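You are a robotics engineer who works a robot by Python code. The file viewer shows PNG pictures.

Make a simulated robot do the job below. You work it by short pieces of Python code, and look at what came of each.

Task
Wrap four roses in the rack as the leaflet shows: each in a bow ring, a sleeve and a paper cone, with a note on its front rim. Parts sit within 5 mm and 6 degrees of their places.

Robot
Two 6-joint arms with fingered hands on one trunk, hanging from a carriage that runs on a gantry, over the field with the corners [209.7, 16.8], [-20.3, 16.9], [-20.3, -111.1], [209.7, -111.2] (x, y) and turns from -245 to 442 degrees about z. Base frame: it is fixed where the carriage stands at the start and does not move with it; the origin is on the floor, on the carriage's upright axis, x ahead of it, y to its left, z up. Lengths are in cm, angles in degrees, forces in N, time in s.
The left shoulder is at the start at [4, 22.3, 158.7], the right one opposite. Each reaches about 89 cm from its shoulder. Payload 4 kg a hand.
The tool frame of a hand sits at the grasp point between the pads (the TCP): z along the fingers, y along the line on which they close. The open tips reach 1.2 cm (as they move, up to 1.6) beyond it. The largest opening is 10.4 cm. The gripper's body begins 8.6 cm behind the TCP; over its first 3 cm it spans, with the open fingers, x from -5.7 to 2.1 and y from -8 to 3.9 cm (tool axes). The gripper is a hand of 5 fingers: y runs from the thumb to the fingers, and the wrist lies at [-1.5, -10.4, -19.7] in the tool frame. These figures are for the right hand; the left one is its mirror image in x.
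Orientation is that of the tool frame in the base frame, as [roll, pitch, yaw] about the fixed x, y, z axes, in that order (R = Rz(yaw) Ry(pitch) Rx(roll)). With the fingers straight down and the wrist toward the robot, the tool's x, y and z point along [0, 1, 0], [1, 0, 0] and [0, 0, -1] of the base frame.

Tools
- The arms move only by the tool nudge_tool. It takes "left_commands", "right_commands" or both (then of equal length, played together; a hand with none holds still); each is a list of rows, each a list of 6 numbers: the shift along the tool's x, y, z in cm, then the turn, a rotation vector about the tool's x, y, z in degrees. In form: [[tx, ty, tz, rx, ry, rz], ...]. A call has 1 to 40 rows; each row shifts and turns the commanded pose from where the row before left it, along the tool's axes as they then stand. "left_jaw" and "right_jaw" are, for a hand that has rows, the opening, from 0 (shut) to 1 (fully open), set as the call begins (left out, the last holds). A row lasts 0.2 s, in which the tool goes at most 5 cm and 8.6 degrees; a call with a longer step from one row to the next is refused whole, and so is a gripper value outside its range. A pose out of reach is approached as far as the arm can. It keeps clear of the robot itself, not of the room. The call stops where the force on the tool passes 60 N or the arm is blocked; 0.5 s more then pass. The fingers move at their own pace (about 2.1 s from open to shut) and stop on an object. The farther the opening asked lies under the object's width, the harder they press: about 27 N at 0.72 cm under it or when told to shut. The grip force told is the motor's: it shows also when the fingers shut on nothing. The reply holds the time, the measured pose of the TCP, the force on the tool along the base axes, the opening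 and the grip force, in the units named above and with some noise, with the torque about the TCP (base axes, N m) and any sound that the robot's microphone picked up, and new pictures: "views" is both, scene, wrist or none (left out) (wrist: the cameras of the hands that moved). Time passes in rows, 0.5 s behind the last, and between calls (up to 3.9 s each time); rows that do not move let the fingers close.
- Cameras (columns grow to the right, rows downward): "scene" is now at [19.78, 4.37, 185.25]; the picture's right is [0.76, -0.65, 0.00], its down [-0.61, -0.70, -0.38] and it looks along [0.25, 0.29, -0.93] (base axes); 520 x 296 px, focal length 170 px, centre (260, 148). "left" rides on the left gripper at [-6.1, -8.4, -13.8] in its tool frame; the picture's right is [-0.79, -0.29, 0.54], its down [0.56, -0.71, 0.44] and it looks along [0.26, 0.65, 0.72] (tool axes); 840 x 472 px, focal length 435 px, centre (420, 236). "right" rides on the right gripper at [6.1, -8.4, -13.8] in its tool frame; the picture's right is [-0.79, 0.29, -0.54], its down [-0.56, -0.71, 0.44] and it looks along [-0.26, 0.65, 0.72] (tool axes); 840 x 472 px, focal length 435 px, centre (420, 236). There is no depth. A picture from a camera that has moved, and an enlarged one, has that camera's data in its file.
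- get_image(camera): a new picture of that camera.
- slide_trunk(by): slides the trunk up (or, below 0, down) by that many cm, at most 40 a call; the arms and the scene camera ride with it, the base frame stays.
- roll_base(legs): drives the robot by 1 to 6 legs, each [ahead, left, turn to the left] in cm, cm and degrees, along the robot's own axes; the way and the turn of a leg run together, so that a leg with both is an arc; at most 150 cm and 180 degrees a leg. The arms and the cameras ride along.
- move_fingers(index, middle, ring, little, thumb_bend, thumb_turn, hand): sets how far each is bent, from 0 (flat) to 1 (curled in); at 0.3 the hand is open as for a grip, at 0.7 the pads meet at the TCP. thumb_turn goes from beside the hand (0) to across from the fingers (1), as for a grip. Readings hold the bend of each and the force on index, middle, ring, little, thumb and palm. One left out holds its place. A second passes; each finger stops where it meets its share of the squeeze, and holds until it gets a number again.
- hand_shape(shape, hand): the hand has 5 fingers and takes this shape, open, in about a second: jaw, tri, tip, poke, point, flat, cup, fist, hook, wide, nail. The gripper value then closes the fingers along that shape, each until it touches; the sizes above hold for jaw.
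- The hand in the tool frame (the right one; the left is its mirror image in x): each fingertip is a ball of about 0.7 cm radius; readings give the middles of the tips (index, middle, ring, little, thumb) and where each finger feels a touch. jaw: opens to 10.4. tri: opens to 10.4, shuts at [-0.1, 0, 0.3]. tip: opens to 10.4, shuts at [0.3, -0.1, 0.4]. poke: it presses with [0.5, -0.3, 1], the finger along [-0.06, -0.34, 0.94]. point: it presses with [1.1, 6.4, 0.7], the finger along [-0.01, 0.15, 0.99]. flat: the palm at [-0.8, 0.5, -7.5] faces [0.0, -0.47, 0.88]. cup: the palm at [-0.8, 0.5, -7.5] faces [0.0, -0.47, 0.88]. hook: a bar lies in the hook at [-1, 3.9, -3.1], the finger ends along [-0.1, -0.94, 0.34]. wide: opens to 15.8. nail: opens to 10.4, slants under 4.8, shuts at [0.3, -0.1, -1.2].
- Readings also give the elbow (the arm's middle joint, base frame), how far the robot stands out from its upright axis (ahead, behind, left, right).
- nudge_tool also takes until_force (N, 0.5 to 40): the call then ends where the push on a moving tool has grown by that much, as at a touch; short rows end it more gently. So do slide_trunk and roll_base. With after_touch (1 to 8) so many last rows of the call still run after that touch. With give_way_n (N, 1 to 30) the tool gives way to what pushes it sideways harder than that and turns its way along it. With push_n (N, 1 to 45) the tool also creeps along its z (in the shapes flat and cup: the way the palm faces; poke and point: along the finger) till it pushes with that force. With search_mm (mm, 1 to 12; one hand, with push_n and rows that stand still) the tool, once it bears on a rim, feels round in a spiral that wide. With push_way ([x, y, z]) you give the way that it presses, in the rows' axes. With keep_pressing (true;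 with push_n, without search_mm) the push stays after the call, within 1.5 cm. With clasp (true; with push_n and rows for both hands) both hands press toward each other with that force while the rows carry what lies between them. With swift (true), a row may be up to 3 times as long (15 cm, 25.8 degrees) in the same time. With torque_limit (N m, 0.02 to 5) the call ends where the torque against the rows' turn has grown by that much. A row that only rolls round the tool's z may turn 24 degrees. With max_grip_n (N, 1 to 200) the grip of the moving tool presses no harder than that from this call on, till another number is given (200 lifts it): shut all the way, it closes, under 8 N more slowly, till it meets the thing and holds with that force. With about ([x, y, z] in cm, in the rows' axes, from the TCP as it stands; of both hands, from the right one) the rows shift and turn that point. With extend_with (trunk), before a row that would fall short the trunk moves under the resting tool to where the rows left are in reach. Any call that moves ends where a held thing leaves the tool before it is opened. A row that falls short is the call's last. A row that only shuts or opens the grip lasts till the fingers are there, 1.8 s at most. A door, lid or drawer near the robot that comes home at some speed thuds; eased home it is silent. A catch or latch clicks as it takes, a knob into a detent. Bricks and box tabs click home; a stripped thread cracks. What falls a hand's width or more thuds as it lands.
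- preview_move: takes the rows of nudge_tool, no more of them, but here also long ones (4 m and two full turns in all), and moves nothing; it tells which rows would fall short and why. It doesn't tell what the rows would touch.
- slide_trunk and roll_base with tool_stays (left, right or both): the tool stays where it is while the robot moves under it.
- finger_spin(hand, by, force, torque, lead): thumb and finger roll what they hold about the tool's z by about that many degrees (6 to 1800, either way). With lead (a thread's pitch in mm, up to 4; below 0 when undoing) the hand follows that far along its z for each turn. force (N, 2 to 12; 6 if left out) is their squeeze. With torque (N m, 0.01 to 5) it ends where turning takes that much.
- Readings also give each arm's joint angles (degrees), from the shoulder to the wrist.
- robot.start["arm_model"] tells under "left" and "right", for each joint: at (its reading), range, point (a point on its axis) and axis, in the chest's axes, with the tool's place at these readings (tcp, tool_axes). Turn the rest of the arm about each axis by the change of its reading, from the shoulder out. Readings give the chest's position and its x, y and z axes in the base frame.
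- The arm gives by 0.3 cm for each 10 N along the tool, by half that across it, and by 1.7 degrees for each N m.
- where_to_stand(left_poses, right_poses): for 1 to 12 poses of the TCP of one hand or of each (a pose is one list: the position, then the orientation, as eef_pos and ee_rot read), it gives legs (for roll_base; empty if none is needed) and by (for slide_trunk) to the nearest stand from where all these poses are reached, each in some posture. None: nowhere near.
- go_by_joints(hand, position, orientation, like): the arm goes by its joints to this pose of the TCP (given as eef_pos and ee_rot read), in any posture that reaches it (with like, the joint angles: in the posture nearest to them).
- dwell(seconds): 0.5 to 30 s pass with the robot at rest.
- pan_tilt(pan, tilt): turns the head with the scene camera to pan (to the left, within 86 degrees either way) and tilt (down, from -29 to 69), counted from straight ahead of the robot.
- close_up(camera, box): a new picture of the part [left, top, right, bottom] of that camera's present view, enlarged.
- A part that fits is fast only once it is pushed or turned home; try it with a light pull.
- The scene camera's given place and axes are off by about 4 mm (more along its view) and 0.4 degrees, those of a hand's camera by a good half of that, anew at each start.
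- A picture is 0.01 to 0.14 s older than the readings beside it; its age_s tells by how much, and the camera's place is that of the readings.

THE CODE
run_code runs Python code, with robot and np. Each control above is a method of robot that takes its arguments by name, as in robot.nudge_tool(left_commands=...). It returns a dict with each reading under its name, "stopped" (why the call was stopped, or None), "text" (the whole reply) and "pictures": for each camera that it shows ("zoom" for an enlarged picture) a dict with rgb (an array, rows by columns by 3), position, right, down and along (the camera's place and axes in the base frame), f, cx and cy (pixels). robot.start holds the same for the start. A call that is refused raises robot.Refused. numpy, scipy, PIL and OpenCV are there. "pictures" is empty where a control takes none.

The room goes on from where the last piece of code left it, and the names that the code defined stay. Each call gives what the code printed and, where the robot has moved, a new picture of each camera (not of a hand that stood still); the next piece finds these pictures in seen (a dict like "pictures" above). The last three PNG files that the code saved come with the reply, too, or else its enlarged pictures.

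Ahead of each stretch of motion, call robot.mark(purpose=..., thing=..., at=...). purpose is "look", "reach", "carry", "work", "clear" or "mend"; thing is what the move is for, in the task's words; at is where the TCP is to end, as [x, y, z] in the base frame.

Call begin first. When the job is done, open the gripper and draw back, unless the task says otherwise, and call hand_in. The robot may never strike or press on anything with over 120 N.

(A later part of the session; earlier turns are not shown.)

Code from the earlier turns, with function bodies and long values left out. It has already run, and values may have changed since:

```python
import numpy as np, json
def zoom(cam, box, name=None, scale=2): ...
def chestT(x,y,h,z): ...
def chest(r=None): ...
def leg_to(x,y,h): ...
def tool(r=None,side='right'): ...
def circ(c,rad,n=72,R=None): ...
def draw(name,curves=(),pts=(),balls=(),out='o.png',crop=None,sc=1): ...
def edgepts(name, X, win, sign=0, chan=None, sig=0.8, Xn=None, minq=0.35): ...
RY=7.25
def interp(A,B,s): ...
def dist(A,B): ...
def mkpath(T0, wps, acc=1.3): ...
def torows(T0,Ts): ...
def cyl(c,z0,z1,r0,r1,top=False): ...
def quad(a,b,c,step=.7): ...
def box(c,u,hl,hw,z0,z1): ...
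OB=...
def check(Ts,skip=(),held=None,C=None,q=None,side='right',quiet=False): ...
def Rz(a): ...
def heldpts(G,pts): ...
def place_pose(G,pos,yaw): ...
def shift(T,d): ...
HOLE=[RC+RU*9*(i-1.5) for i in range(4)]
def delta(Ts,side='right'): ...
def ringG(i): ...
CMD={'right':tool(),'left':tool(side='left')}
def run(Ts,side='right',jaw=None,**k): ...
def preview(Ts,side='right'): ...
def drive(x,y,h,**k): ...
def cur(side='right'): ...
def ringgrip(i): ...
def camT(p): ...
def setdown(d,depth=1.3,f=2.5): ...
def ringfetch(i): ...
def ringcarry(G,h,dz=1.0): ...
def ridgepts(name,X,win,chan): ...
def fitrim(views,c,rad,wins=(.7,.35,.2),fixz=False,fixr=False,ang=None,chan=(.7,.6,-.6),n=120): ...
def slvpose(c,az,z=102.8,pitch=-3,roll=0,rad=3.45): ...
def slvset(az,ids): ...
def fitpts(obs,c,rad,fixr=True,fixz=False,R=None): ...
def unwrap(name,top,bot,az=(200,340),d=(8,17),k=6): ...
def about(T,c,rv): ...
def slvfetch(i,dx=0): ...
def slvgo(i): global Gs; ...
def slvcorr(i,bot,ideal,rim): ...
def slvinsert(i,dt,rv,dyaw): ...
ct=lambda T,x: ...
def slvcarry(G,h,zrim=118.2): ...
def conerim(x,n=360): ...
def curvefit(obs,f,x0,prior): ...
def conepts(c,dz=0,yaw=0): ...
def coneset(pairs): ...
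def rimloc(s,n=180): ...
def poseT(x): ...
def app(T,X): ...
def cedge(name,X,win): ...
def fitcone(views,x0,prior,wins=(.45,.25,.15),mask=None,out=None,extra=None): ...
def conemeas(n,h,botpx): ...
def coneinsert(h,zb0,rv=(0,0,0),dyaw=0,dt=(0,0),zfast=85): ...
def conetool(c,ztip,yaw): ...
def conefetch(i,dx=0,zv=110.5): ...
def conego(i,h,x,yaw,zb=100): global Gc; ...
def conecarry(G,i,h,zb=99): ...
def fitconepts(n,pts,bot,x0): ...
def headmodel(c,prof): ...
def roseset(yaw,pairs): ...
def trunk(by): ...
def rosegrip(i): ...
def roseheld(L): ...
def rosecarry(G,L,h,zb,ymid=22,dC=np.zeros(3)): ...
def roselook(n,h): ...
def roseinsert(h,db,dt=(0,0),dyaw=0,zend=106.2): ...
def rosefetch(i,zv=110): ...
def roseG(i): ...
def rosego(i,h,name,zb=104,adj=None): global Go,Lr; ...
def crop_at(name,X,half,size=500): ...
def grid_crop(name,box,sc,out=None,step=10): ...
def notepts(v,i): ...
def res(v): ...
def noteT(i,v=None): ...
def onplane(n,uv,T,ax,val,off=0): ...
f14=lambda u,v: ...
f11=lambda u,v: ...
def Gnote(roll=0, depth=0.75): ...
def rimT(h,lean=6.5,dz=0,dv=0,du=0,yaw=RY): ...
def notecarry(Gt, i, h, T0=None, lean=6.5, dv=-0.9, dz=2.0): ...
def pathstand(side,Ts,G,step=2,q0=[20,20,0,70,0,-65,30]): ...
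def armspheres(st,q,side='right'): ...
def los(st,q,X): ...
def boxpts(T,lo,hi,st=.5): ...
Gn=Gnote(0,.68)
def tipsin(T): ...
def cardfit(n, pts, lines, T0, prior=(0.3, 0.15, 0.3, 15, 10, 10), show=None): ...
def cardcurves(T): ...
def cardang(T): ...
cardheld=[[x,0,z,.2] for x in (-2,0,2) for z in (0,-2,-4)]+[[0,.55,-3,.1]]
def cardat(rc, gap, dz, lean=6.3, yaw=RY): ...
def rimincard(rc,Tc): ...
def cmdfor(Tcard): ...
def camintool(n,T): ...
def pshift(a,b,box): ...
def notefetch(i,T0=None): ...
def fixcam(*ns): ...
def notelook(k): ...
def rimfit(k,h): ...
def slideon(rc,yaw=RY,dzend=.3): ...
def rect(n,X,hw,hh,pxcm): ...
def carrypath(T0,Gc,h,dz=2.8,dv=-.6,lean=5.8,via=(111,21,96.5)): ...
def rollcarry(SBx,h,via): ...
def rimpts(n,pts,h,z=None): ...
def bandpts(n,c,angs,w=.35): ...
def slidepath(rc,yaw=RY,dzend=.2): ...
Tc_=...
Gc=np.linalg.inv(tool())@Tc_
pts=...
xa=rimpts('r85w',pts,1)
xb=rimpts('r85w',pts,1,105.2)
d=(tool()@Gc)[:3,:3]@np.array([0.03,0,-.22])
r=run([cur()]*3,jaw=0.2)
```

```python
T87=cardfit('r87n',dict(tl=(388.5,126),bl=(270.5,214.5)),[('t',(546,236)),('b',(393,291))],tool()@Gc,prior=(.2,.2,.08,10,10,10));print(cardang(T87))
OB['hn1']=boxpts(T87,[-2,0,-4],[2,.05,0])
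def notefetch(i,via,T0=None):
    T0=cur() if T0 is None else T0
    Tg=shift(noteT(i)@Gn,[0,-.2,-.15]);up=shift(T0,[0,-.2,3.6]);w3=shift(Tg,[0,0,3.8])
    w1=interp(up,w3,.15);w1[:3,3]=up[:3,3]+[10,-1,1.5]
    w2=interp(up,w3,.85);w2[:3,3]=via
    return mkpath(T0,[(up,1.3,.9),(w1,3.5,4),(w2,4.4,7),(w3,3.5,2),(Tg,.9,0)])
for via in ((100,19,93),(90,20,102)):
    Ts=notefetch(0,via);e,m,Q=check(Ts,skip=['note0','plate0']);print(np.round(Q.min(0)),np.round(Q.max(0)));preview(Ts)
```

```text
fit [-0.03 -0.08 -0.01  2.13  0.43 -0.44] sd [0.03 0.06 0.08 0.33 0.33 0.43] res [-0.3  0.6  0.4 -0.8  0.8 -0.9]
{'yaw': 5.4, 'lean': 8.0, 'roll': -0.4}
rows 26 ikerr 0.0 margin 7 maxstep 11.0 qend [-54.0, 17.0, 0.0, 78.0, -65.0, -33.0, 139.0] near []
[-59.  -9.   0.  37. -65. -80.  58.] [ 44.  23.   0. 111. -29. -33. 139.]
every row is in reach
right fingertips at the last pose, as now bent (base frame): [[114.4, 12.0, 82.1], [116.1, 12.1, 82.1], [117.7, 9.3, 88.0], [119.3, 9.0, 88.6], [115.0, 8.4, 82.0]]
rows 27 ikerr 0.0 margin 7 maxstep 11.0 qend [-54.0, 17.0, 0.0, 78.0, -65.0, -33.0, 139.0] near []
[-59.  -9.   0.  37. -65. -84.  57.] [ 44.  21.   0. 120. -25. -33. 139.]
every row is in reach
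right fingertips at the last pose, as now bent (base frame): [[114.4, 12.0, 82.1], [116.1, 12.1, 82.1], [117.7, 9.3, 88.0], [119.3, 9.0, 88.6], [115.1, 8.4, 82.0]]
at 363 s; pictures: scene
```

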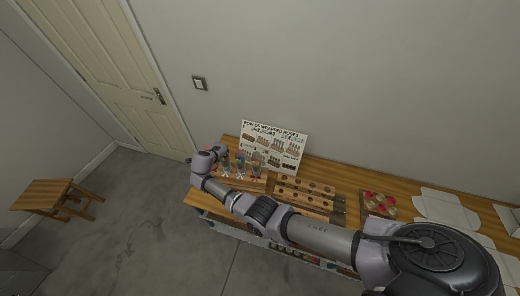

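```python
Ts=notefetch(0,(98,19,95));e,m,Q=check(Ts,skip=['note0','plate0']);assert e<.05 and m>5
tx=robot.preview_move(right_commands=torows(CMD['right'],Ts))['text'];assert 'every row' in tx
robot.mark(purpose='reach',thing='note',at=list(np.round(Ts[-1][:3,3],1)))
r=run(Ts);print(tipsin(noteT(0)))
zoom('right',[290,250,490,440],'r88n',1);fixcam('r88n');grid_crop('r88n',[240,100,560,350],3.5,'a.png')
zoom('scene',[210,148,275,186],'s88a',2);draw('s88a',curves=[cardcurves(cardat([*HOLE[h],105.2],.1,0,5.8))[0] for h in (1,2,3)],out='b.png')
```

```text
rows 26 ikerr 0.0 margin 7 maxstep 11.0 qend [-54.0, 17.0, 0.0, 78.0, -65.0, -33.0, 139.0] near []
t 368.3 stop None pos [115.07, 10.32, 82.42] rot [176.9, 0.1, 179.5] F [-0.6, -0.1, -0.1] w 1.99 g 0.0 ff [0.1, 0.1, 0.1, 0.1, 0.0, 0.0] chest [96.69, -32.28, 149.96] 154.98
   err [ 0.13  0.21 -0.1 ] [-0.2 -0.1 -0. ]
[[-0.67, 1.84, -1.01], [1.01, 1.96, -0.92], [0.04, -1.75, -0.88]]
at 368 s; pictures: scene, right, a.png, s88a.png, b.png
```

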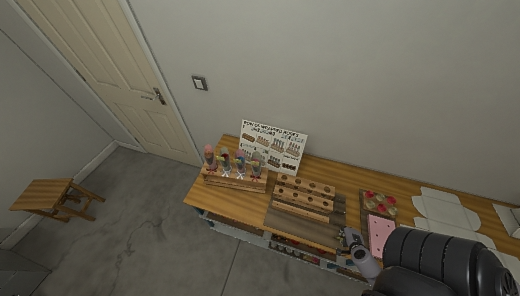

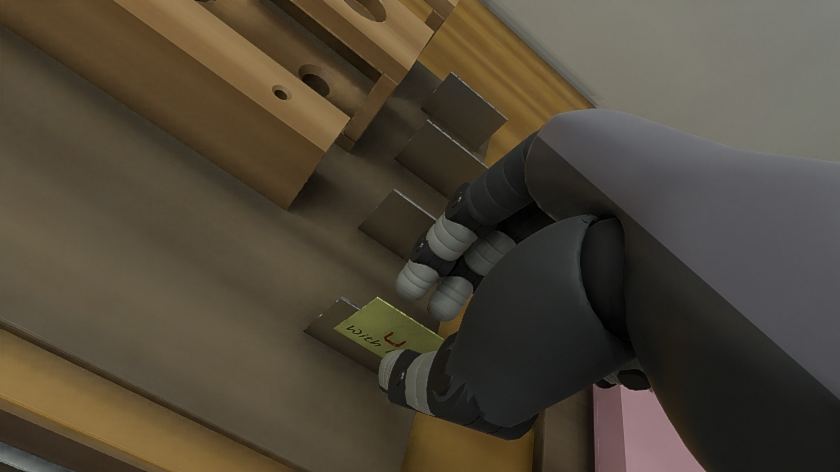

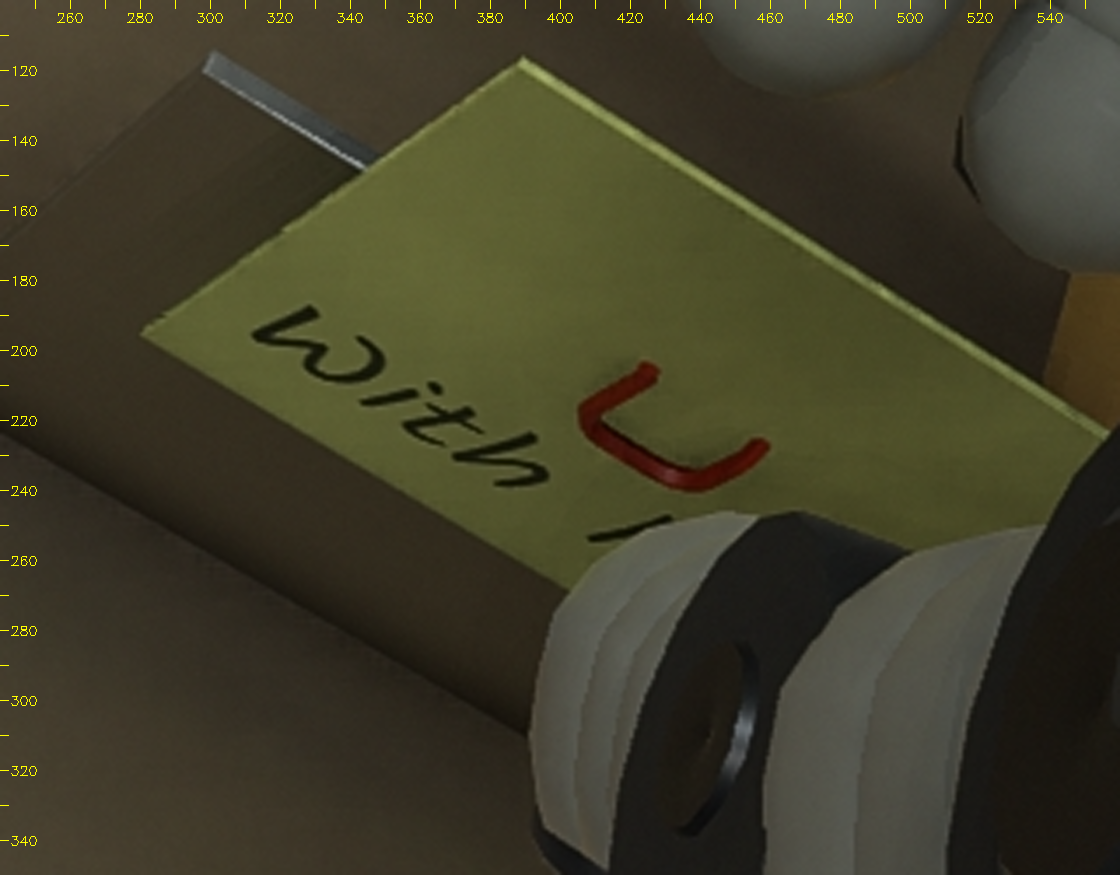

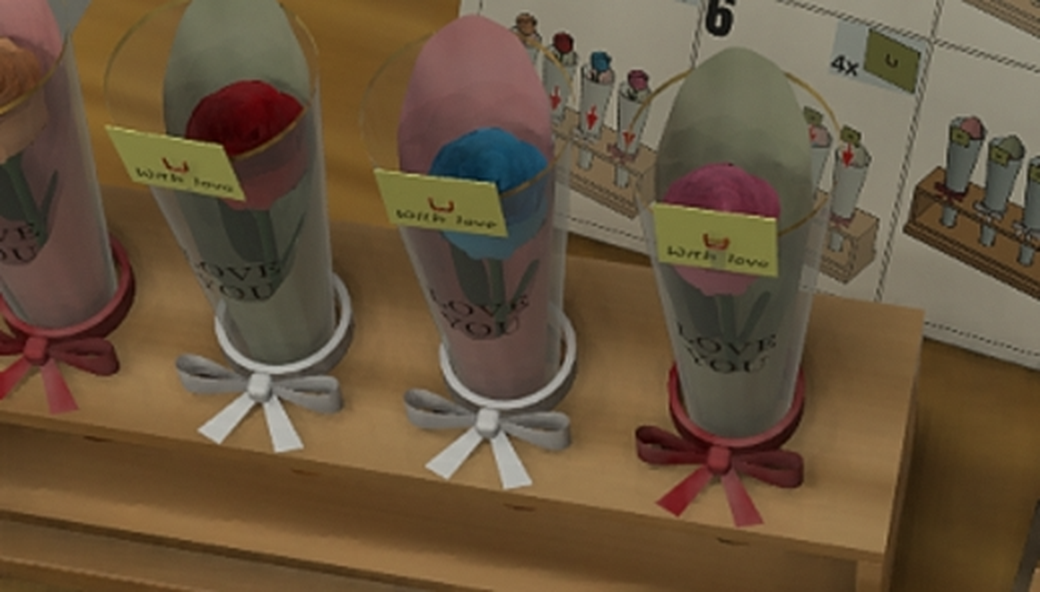

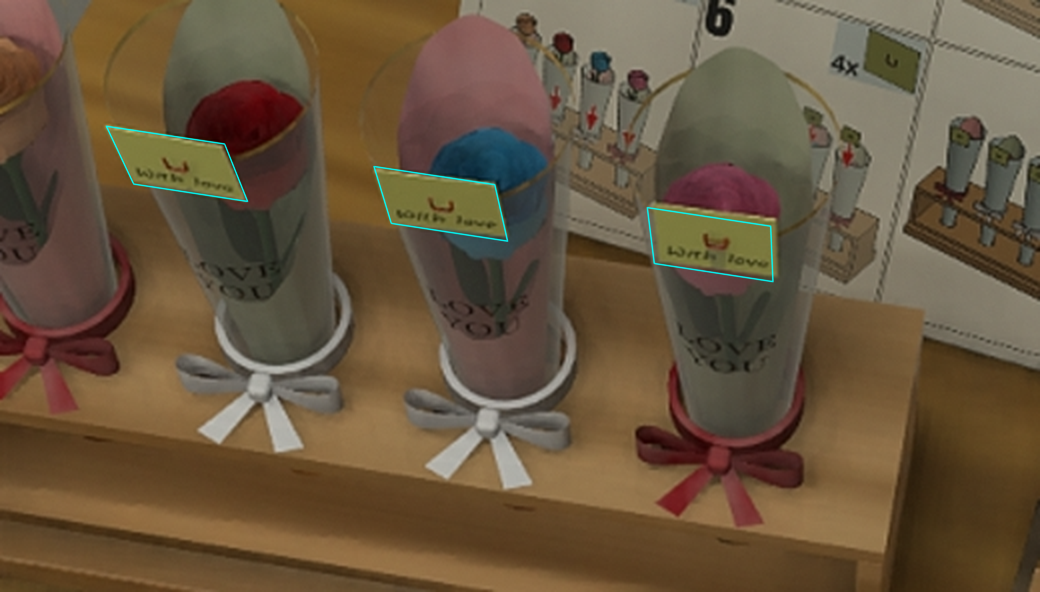

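```python
T1=shift(cur(),[.05,0.03,.14])
r=run([T1]*9,jaw=0,max_grip_n=2.5);print(r['right_fingertips'],r['right_touch'],r['right_bend']);print(tipsin(noteT(0)))
zoom('right',[290,250,490,440],'r89n',1);fixcam('r89n');grid_crop('r89n',[240,100,520,350],4,'b.png');
```

```text
t 370.2 stop None pos [115.12, 10.38, 82.57] rot [177.0, 0.1, 179.4] F [0.8, -0.2, 0.9] w 0.02 g 2.7 ff [2.3, 1.2, 0.0, 0.0, 3.4, 0.0] chest [96.69, -32.28, 149.96] 154.98
   err [ 0.13  0.24 -0.09] [-0.3 -0.1 -0.1]
[[0.59, 0.32, 0.48], [-1.02, 0.46, 0.43], [-2.58, -0.57, -5.95], [-4.19, -0.97, -6.46], [0.02, -0.95, 0.35]] [[0.57, -0.25, 0.41], [-1.02, -0.02, 0.42], None, None, [-0.02, -0.28, 0.44]] [0.7, 0.7, 0.98, 0.99, 0.7, 1.0]
[[-0.51, 0.54, -0.88], [1.1, 0.67, -0.83], [0.06, -0.73, -0.75]]
at 370 s; pictures: scene, right, r89n.png, b.png
```

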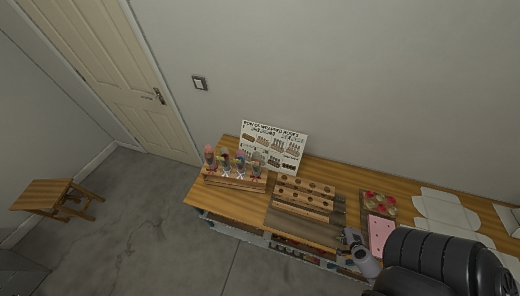

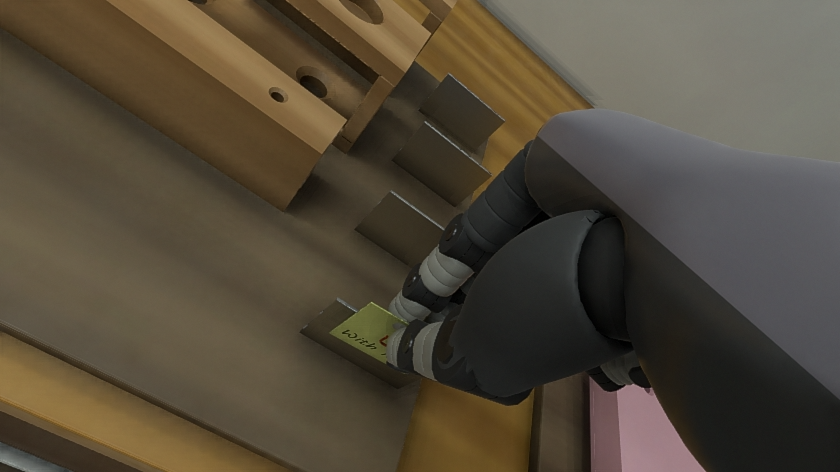

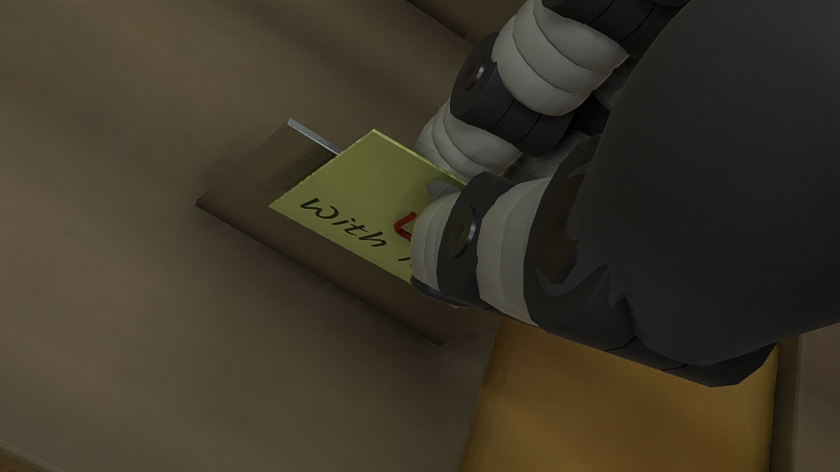

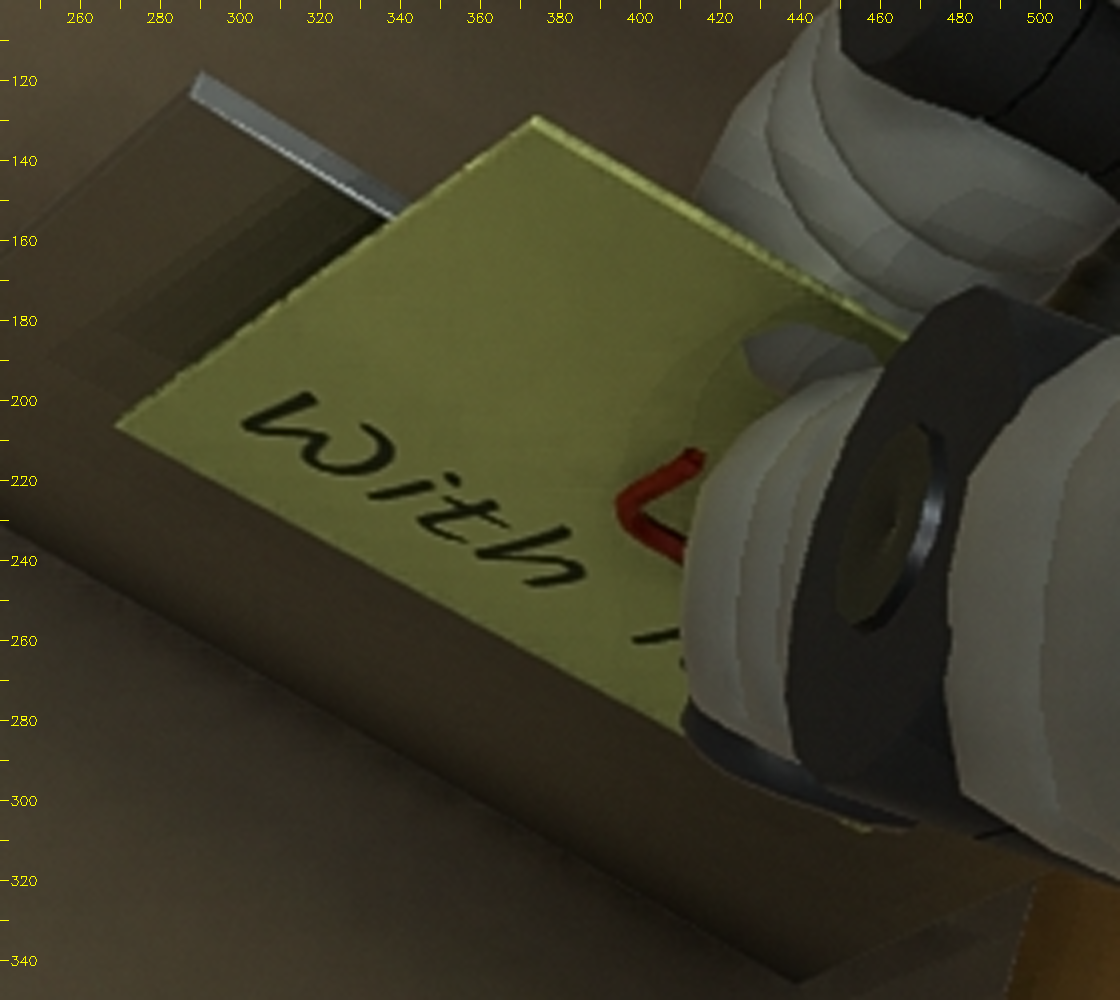

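```python
Tb=cardfit('r89n',dict(tl=(373.5,131.5),bl=(268.5,206.5),br=(456,308)),[('t',(465,185.5)),('b',(410,283))],noteT(0),prior=(.3,.3,.15,15,10,10))
Gc=np.linalg.inv(tool())@Tb;print(cardang(Tb),np.round(Gc[:3,3],2))
SC=[86.8,-33.5,155,150]
def rollcarry(SBx,h,via):
    B=rimT(h,5.8,dz=2.8,dv=-.6)@np.linalg.inv(Gc);Bo=shift(B,[7,-2,2.2])
    pre=chest()@np.linalg.inv(chestT(*SBx[:3],chest()[2,3]))@Bo;print('pre',np.round(pre[:3,3],1))
    T0=cur();up=shift(T0,[0,0,3.4]);w2=interp(up,pre,.15);w2[:3,3]=via;w3=interp(up,pre,.8);w3[:3,3]=[72,20,111]
    return mkpath(T0,[(up,.8,1.0),(w2,3.5,7),(w3,4.4,6),(pre,4.4,0)]),B
Ts,B=rollcarry(SC,0,(99,19,95));e,m,Q=check(Ts,skip=['note0','plate0'],held=heldpts(Gc,cardheld));print(leg_to(*SC[:3]))
Kb=chest()@np.linalg.inv(chestT(*SC[:3],chest()[2,3]))
ext=mkpath(Ts[-1],[(Kb@B,3,0),(Kb@about(shift(B,[0,.6,-2.8]),B[:3,3]-[0,0,4],[7,0,0]),4,0)]);check(Ts+ext,skip=list(OB)[1:]);preview(Ts+ext)
```

```text
fit [ 0.1  -0.03 -0.06  0.25 -0.09  1.92] sd [0.03 0.05 0.09 0.31 0.25 0.34] res [-0.1  0.3 -0.2 -0.2  0.2  0.1  0.3 -0.1]
{'yaw': 1.4, 'lean': 3.5, 'roll': 0.2} [-0.02 -0.25 -0.35]
pre [ 54.4  20.9 111.8]
rows 23 ikerr 0.01 margin 7 maxstep 9.0 qend [30.0, -9.0, 0.0, 75.0, -44.0, -83.0, 59.0] near []
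[8.45, 5.29, 0.02]
rows 29 ikerr 0.01 margin 7 maxstep 10.0 qend [41.0, -8.0, 0.0, 41.0, -55.0, -67.0, 79.0] near []
every row is in reach
right fingertips at the last pose, as now bent (base frame): [[46.9, 23.8, 106.5], [48.5, 24.2, 106.5], [50.3, 21.9, 112.5], [51.9, 21.5, 113.0], [47.6, 22.7, 106.2]]
at 370 s; pictures: scene
```

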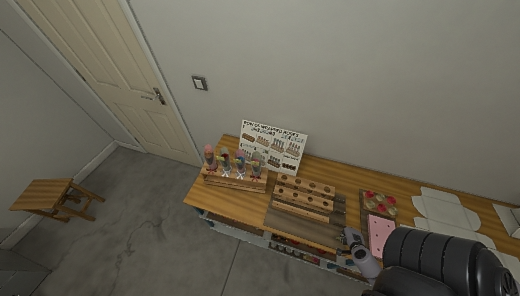

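```python
robot.mark(purpose='carry',thing='note',at=list(np.round((rimT(0)@np.linalg.inv(Gc))[:3,3],1)))
r=run(Ts);del OB['note0'];assert r['right_finger forces'][4]>1.5
r=drive(*SC[:3])
Ts=mkpath(cur(),[(shift(B,[1.5,-.6,1.2]),2.5,1.5),(B,1.5,0)],acc=.9);e,m,Q=check(Ts,held=heldpts(Gc,cardheld));assert e<.05
r=run(Ts);print(r['right_fingertips']);notelook(90)
```

```text
t 375.3 stop None pos [54.44, 21.04, 111.69] rot [175.0, 0.0, -174.6] F [-0.7, 0.3, -0.4] w 0.02 g 2.3 ff [2.2, 1.4, 0.0, 0.0, 3.4, 0.0] chest [96.69, -32.29, 149.95] 154.98
   err [ 0.01  0.1  -0.07] [-0.3 -0.2  0.2]
t 376.6 stop None pos [44.49, 19.9, 111.74] rot [174.9, -0.1, -174.6] F [-0.3, 0.2, 0.0] w 0.02 g 3.2 ff [2.2, 1.4, 0.0, 0.0, 3.5, 0.1] chest [86.93, -33.29, 149.93] 154.98
   err [-0.18 -0.04 -0.02]
rows 6 ikerr 0.01 margin 14 maxstep 7.0 qend [43.0, -8.0, 0.0, 48.0, -45.0, -74.0, 71.0] near [((0.7, 5, 5), ('held', 'rs0'))]
t 378.3 stop None pos [37.4, 21.67, 109.51] rot [174.9, -0.1, -174.6] F [0.5, 0.2, -0.6] w 0.02 g 3.1 ff [2.1, 1.3, 0.0, 0.0, 3.3, 0.0] chest [86.89, -33.29, 149.92] 154.98
   err [-0.13 -0.04 -0.05] [-0.2 -0.1  0.2]
[[0.63, 0.4, 0.42], [-1.02, 0.46, 0.43], [-2.66, -0.59, -6.02], [-4.22, -0.93, -6.63], [-0.01, -0.87, 0.34]]
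at 378 s; pictures: scene, right, left, r90r.png, r90w.png, b.png
```

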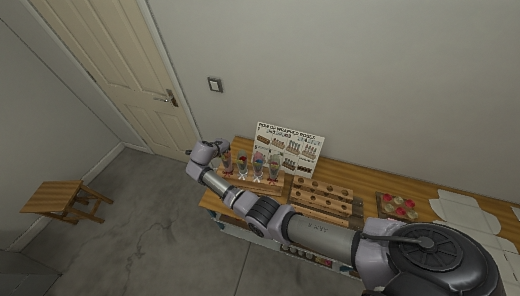

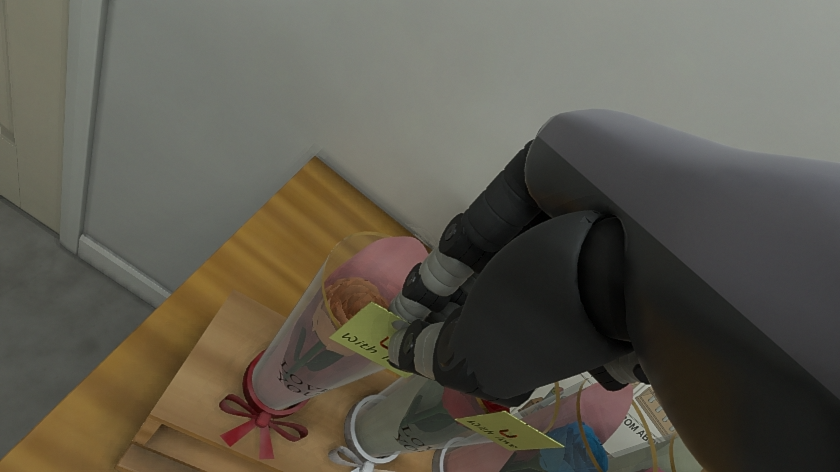

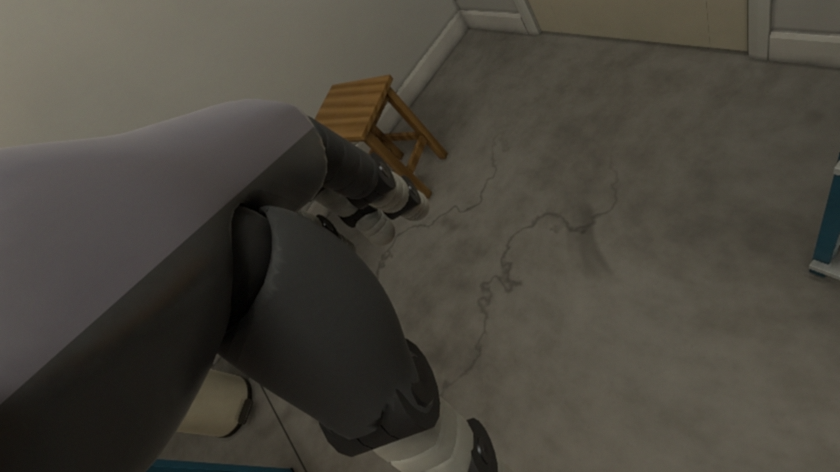

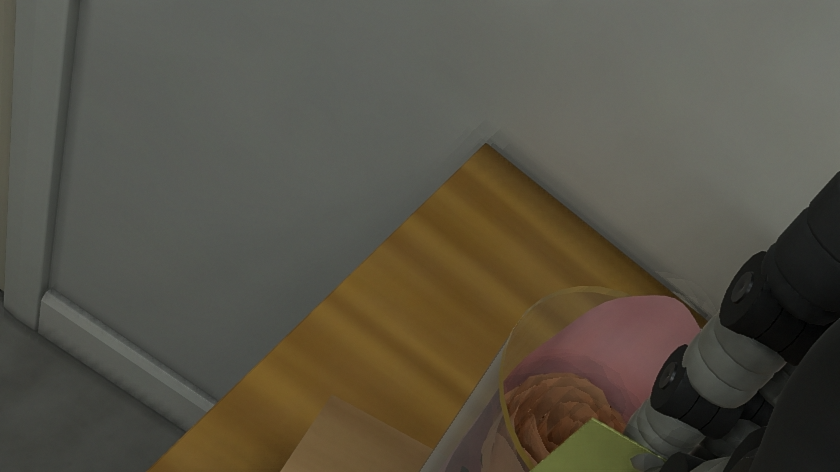

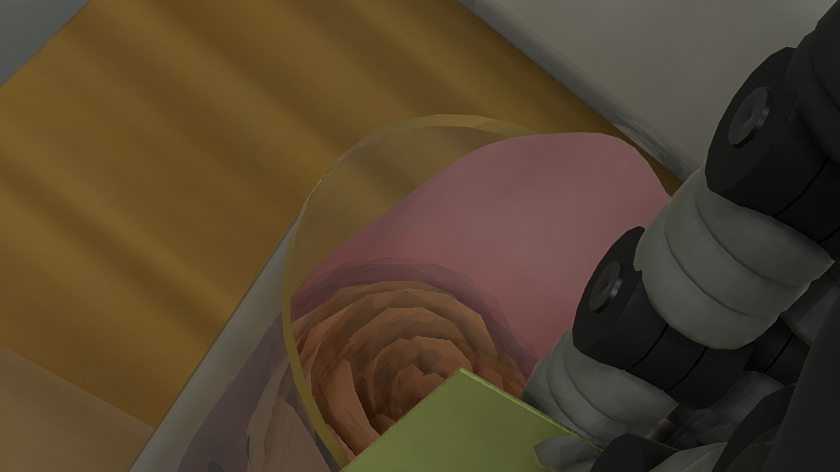

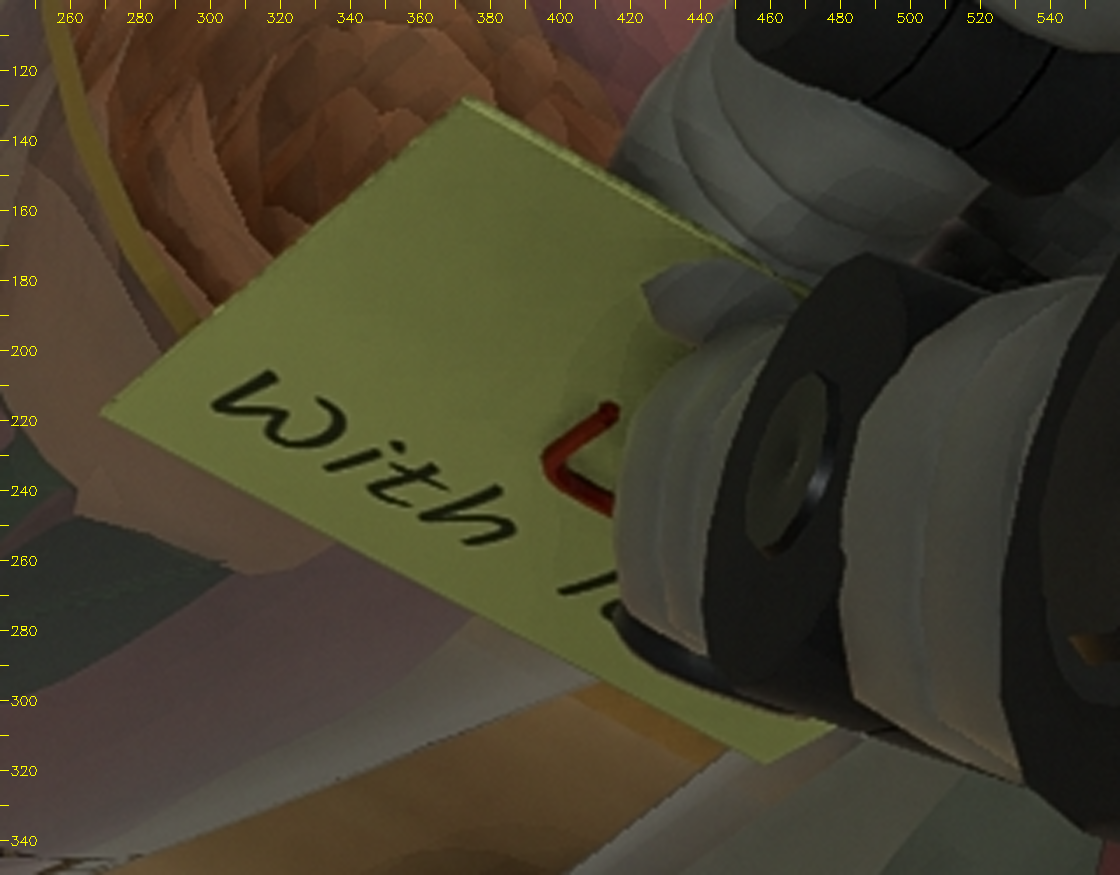

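```python
Tc_=cardfit('r90n',dict(tl=(372,130),bl=(268.5,218),br=(459,318)),[('t',(468,185)),('r',(478,307.5))],tool()@Gc,prior=(.1,.08,.1,10,10,10))
Gc=np.linalg.inv(tool())@Tc_;print(cardang(Tc_),np.round(Gc[:3,3],2))
pts=np.array([(525,131),(495,125),(460,120),(425,122),(390,131),(288,280),(287,315),(293,355),(305,392),(320,428),(340,461)],float)
xa=rimpts('r90w',pts,0);xb=rimpts('r90w',pts,0,105.2);print(rimincard(xa,Tc_),rimincard(xb,Tc_))
draw('r90w',curves=[circ(xb,3.59)],out='a.png',crop=[250,100,600,472],sc=2.5)
```

```text
fit [ 0.01  0.02 -0.03 -2.95 -1.49 -0.02] sd [0.02 0.04 0.07 0.3  0.24 0.33] res [-0.1  0.3 -0.3 -0.3  0.  -0.2  0.4  0.5]
{'yaw': 7.3, 'lean': 2.7, 'roll': 1.6} [-0.01 -0.2  -0.32]
[  0.11  -0.36 105.51] [ 1.  -1.  -0.1 -0.1  0.3 -0.5  0.5  0.4 -0.6  0.2 -0.1  0. ]
[  0.1   -0.11 105.2 ] [ 2.6  0.1  0.4 -0.2 -0.5 -1.6 -0.3  0.2 -0.2  1.3  1.6  0. ]
[ 0.08  0.29 -4.17] [ 0.1   0.52 -4.49]
at 378 s; pictures: a.png
```

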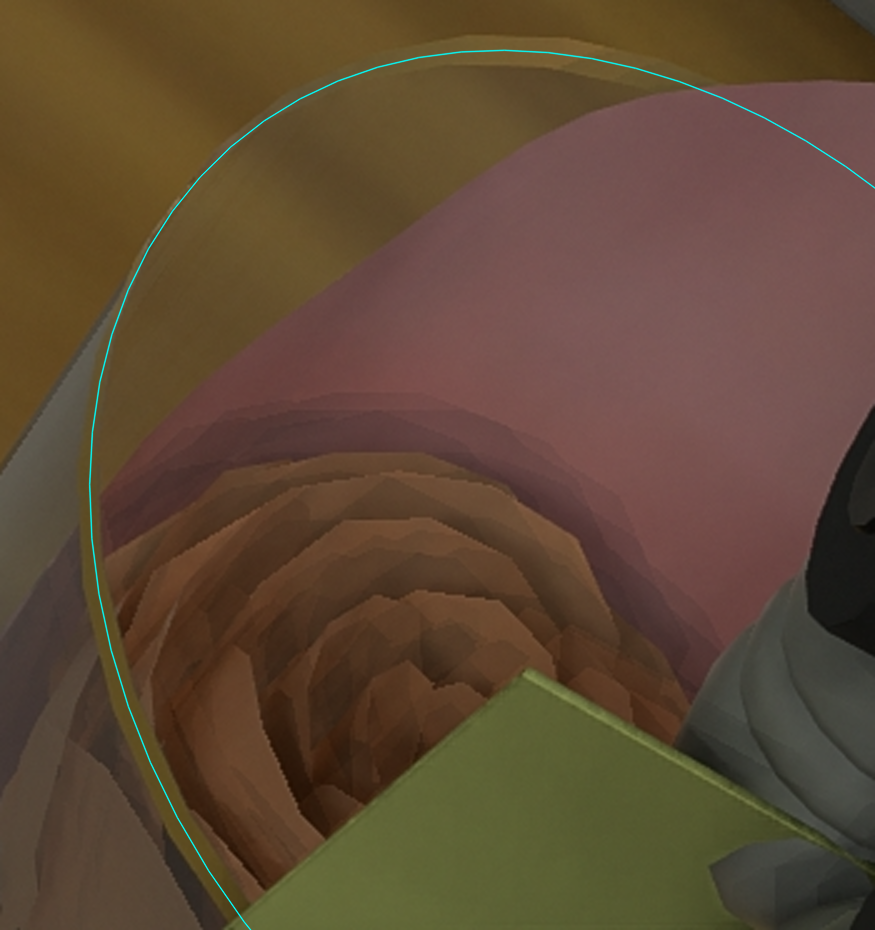

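```python
rc=np.array([*(HOLE[0]+[.1,-.13]),105.22])
Ts=slidepath(rc,RY-.3);e,m,Q=check(Ts,skip=['rs0','rc0'])
tx=robot.preview_move(right_commands=torows(CMD['right'],Ts))['text'];assert 'every row' in tx
r=run(Ts,until_force=1.5);print(r['right_fingertips']);print('pred',rimincard(rc,tool()@Gc),cardang(tool()@Gc));notelook(91)
```

```text
rows 10 ikerr 0.01 margin 15 maxstep 1.0 qend [41.0, -8.0, 0.0, 45.0, -49.0, -68.0, 76.0] near []
t 380.3 stop stopped in row 8 (right hand): the force on the tool changed by as much as was asked; the commanded pose now lies on the row's line, as far along as the tool got pos [37.59, 21.95, 108.4] rot [171.9, -1.7, -174.8] F [0.1, -0.1, 0.3] w 0.02 g 2.1 ff [2.1, 1.5, 0.0, 0.0, 3.4, 0.0] chest [86.89, -33.29, 149.92] 154.98
[[0.63, 0.4, 0.42], [-1.04, 0.51, 0.51], [-2.66, -0.59, -6.02], [-4.22, -0.93, -6.63], [-0.01, -0.87, 0.34]]
pred [-0.02  0.14 -3.35] {'yaw': 7.0, 'lean': 5.7, 'roll': 0.1}
at 381 s; pictures: scene, right, r91r.png, r91w.png, b.png
```

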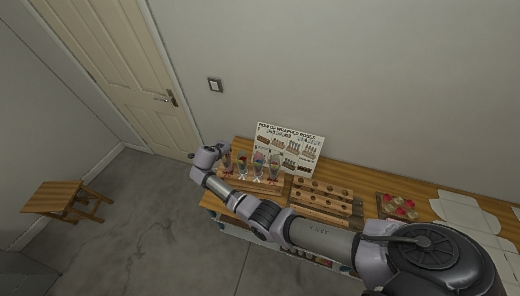

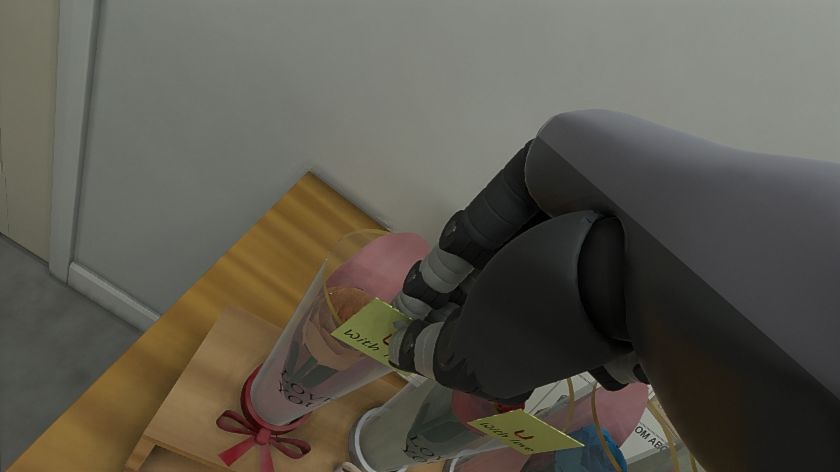

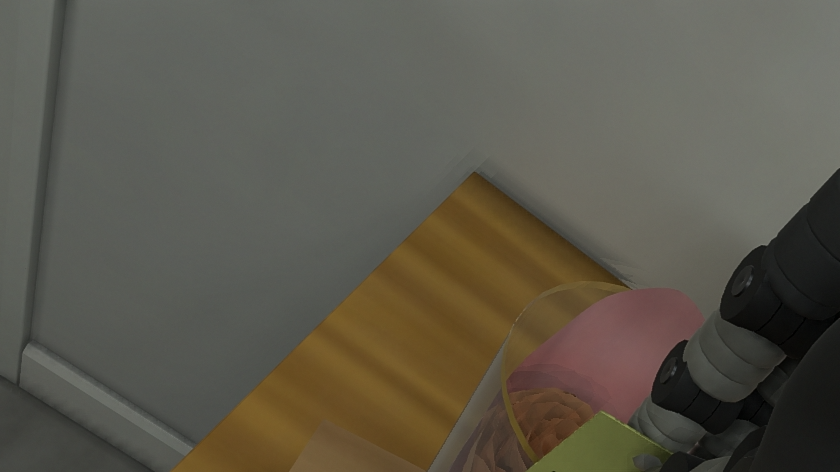

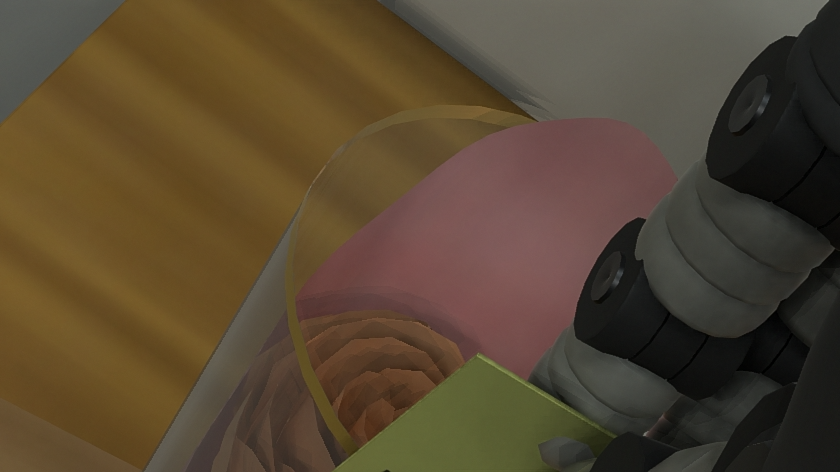

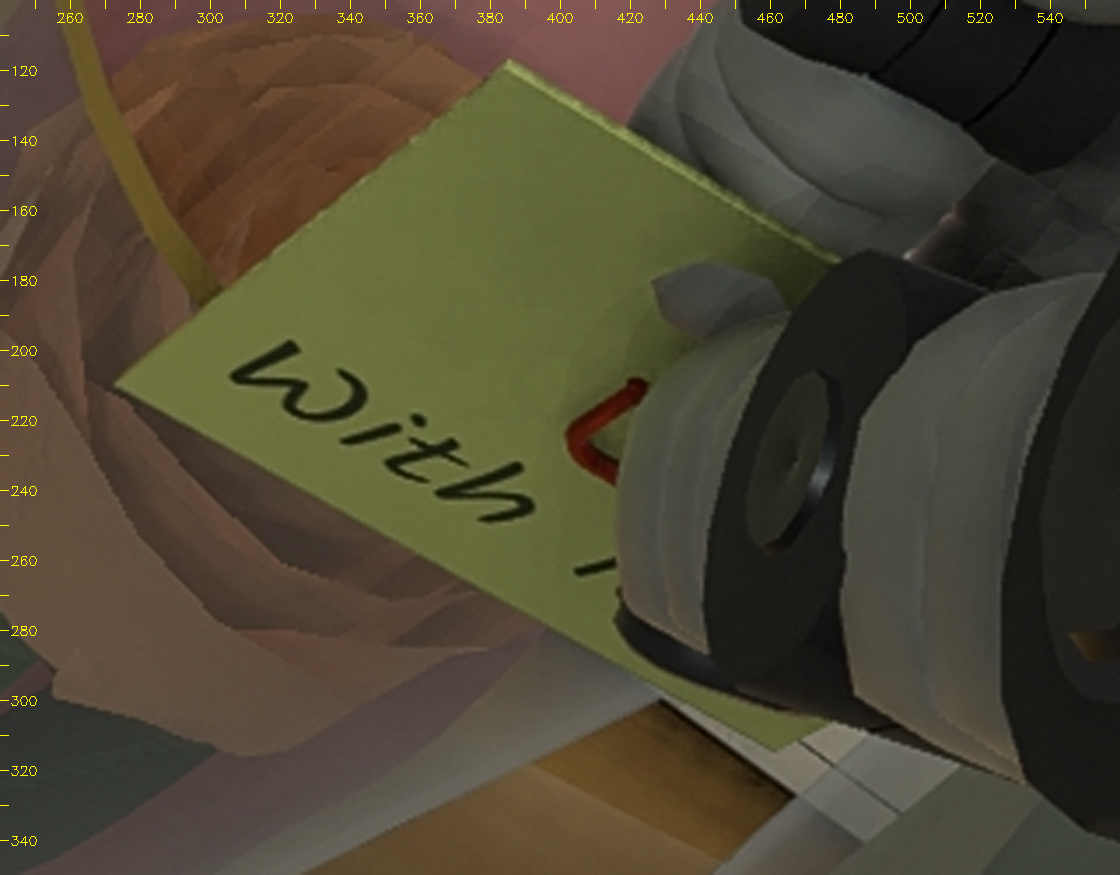

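```python
Tc_=cardfit('r91n',dict(tl=(384.5,119),bl=(272,210.5),br=(461.5,314.5)),[('t',(477,176.5)),('r',(477,306))],tool()@Gc,prior=(.15,.08,.3,10,10,10))
Gc=np.linalg.inv(tool())@Tc_;print(cardang(Tc_),np.round(Gc[:3,3],2))
pts=np.array([(525,122),(495,116),(460,111),(425,112),(390,121),(291,270),(291,305),(298,345),(311,383),(328,417),(350,448)],float)
xa=rimpts('r91w',pts,0);xb=rimpts('r91w',pts,0,105.2);print(rimincard(xa,Tc_),rimincard(xb,Tc_))
draw('r91w',curves=[circ(xb,3.59)],out='a.png',crop=[250,90,600,462],sc=2.5)
zoom('scene',[200,138,255,186],'s91a',2)
```

```text
fit [ 0.02  0.06  0.22 -0.9   1.31 -0.5 ] sd [0.03 0.05 0.08 0.33 0.24 0.34] res [-0.4  0.9 -0.1 -0.5 -0.3 -0.   0.9  0.6]
{'yaw': 6.6, 'lean': 4.8, 'roll': -1.3} [-0.04 -0.12 -0.53]
[  0.08  -0.22 105.28] [ 0.8 -1.  -0.2  0.5  0.2 -1.3  0.1  0.8  0.9  0.6 -1.3  0. ]
[  0.08  -0.15 105.2 ] [ 1.2 -0.7 -0.1  0.5  0.  -1.6 -0.1  0.7  1.   0.9 -0.8  0. ]
[-0.    0.05 -3.5 ] [ 0.    0.11 -3.58]
at 381 s; pictures: a.png, s91a.png
```

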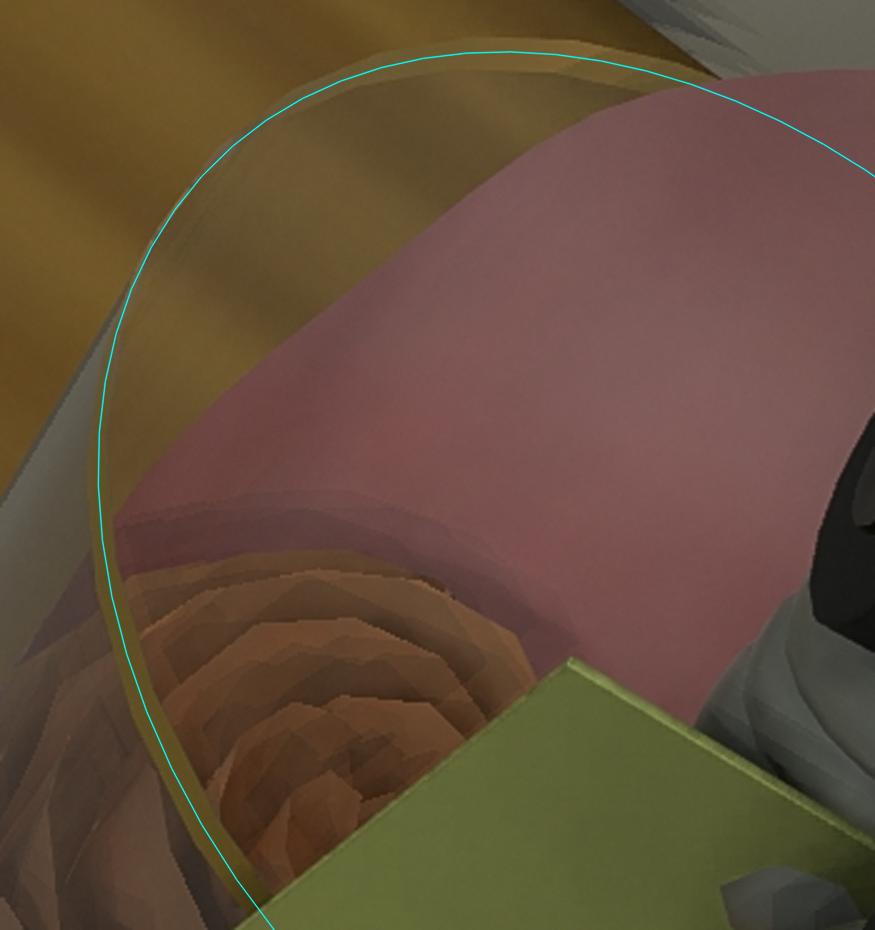

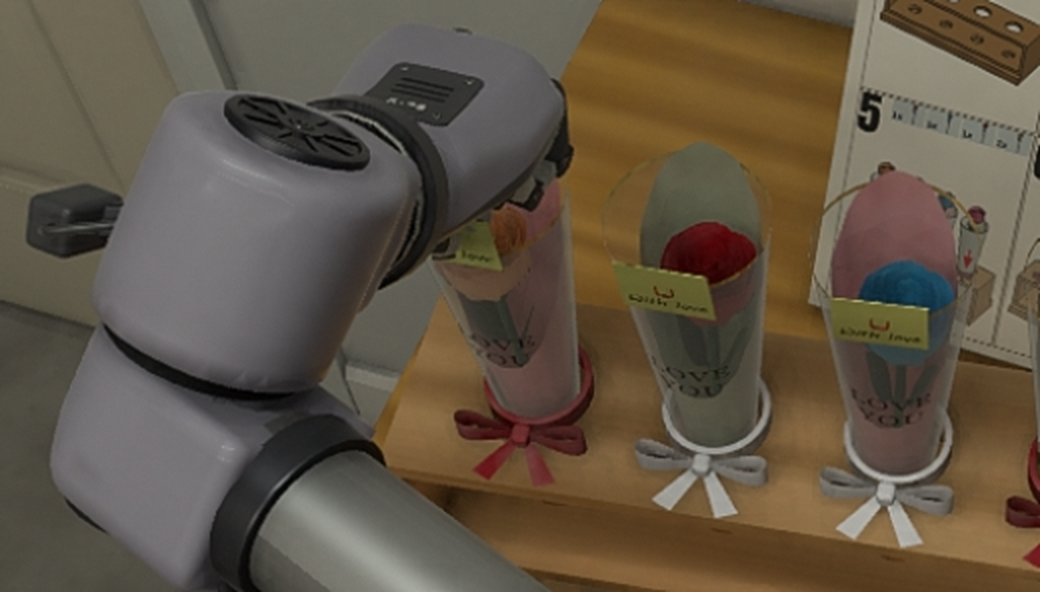

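```python
rc=(xa+xb)/2
robot.mark(purpose='mend',thing='note',at=list(np.round(cmdfor(cardat(rc,0,.2,5.8,RY-.3))[:3,3],1)))
W=[cmdfor(cardat(rc,g,dz,5.8,RY-.3)) for g,dz in ((.06,1.95),(-.08,1.95),(-.08,1.8),(-.08,1.6),(-.06,1.3),(-.03,.9),(0,.5),(0.01,.2))]
r=run(W,until_force=1.5);print(r['right_fingertips']);print('pred',rimincard(rc,tool()@Gc),cardang(tool()@Gc));notelook(92)
```

```text
t 383.3 stop None pos [37.42, 22.4, 106.87] rot [170.9, -0.6, -174.2] F [-0.5, 0.2, -0.2] w 0.02 g 2.3 ff [2.0, 1.3, 0.0, 0.1, 3.0, 0.0] chest [86.89, -33.29, 149.92] 154.98
   err [-0.06  0.28  0.05] [-0.   0.2  0.3]
[[0.66, 0.39, 0.42], [-1.04, 0.51, 0.51], [-2.66, -0.59, -6.02], [-4.22, -0.93, -6.63], [0.02, -0.9, 0.39]]
pred [ 0.05 -0.28 -1.97] {'yaw': 7.2, 'lean': 5.8, 'roll': -0.2}
at 383 s; pictures: scene, right, r92r.png, r92w.png, b.png
```

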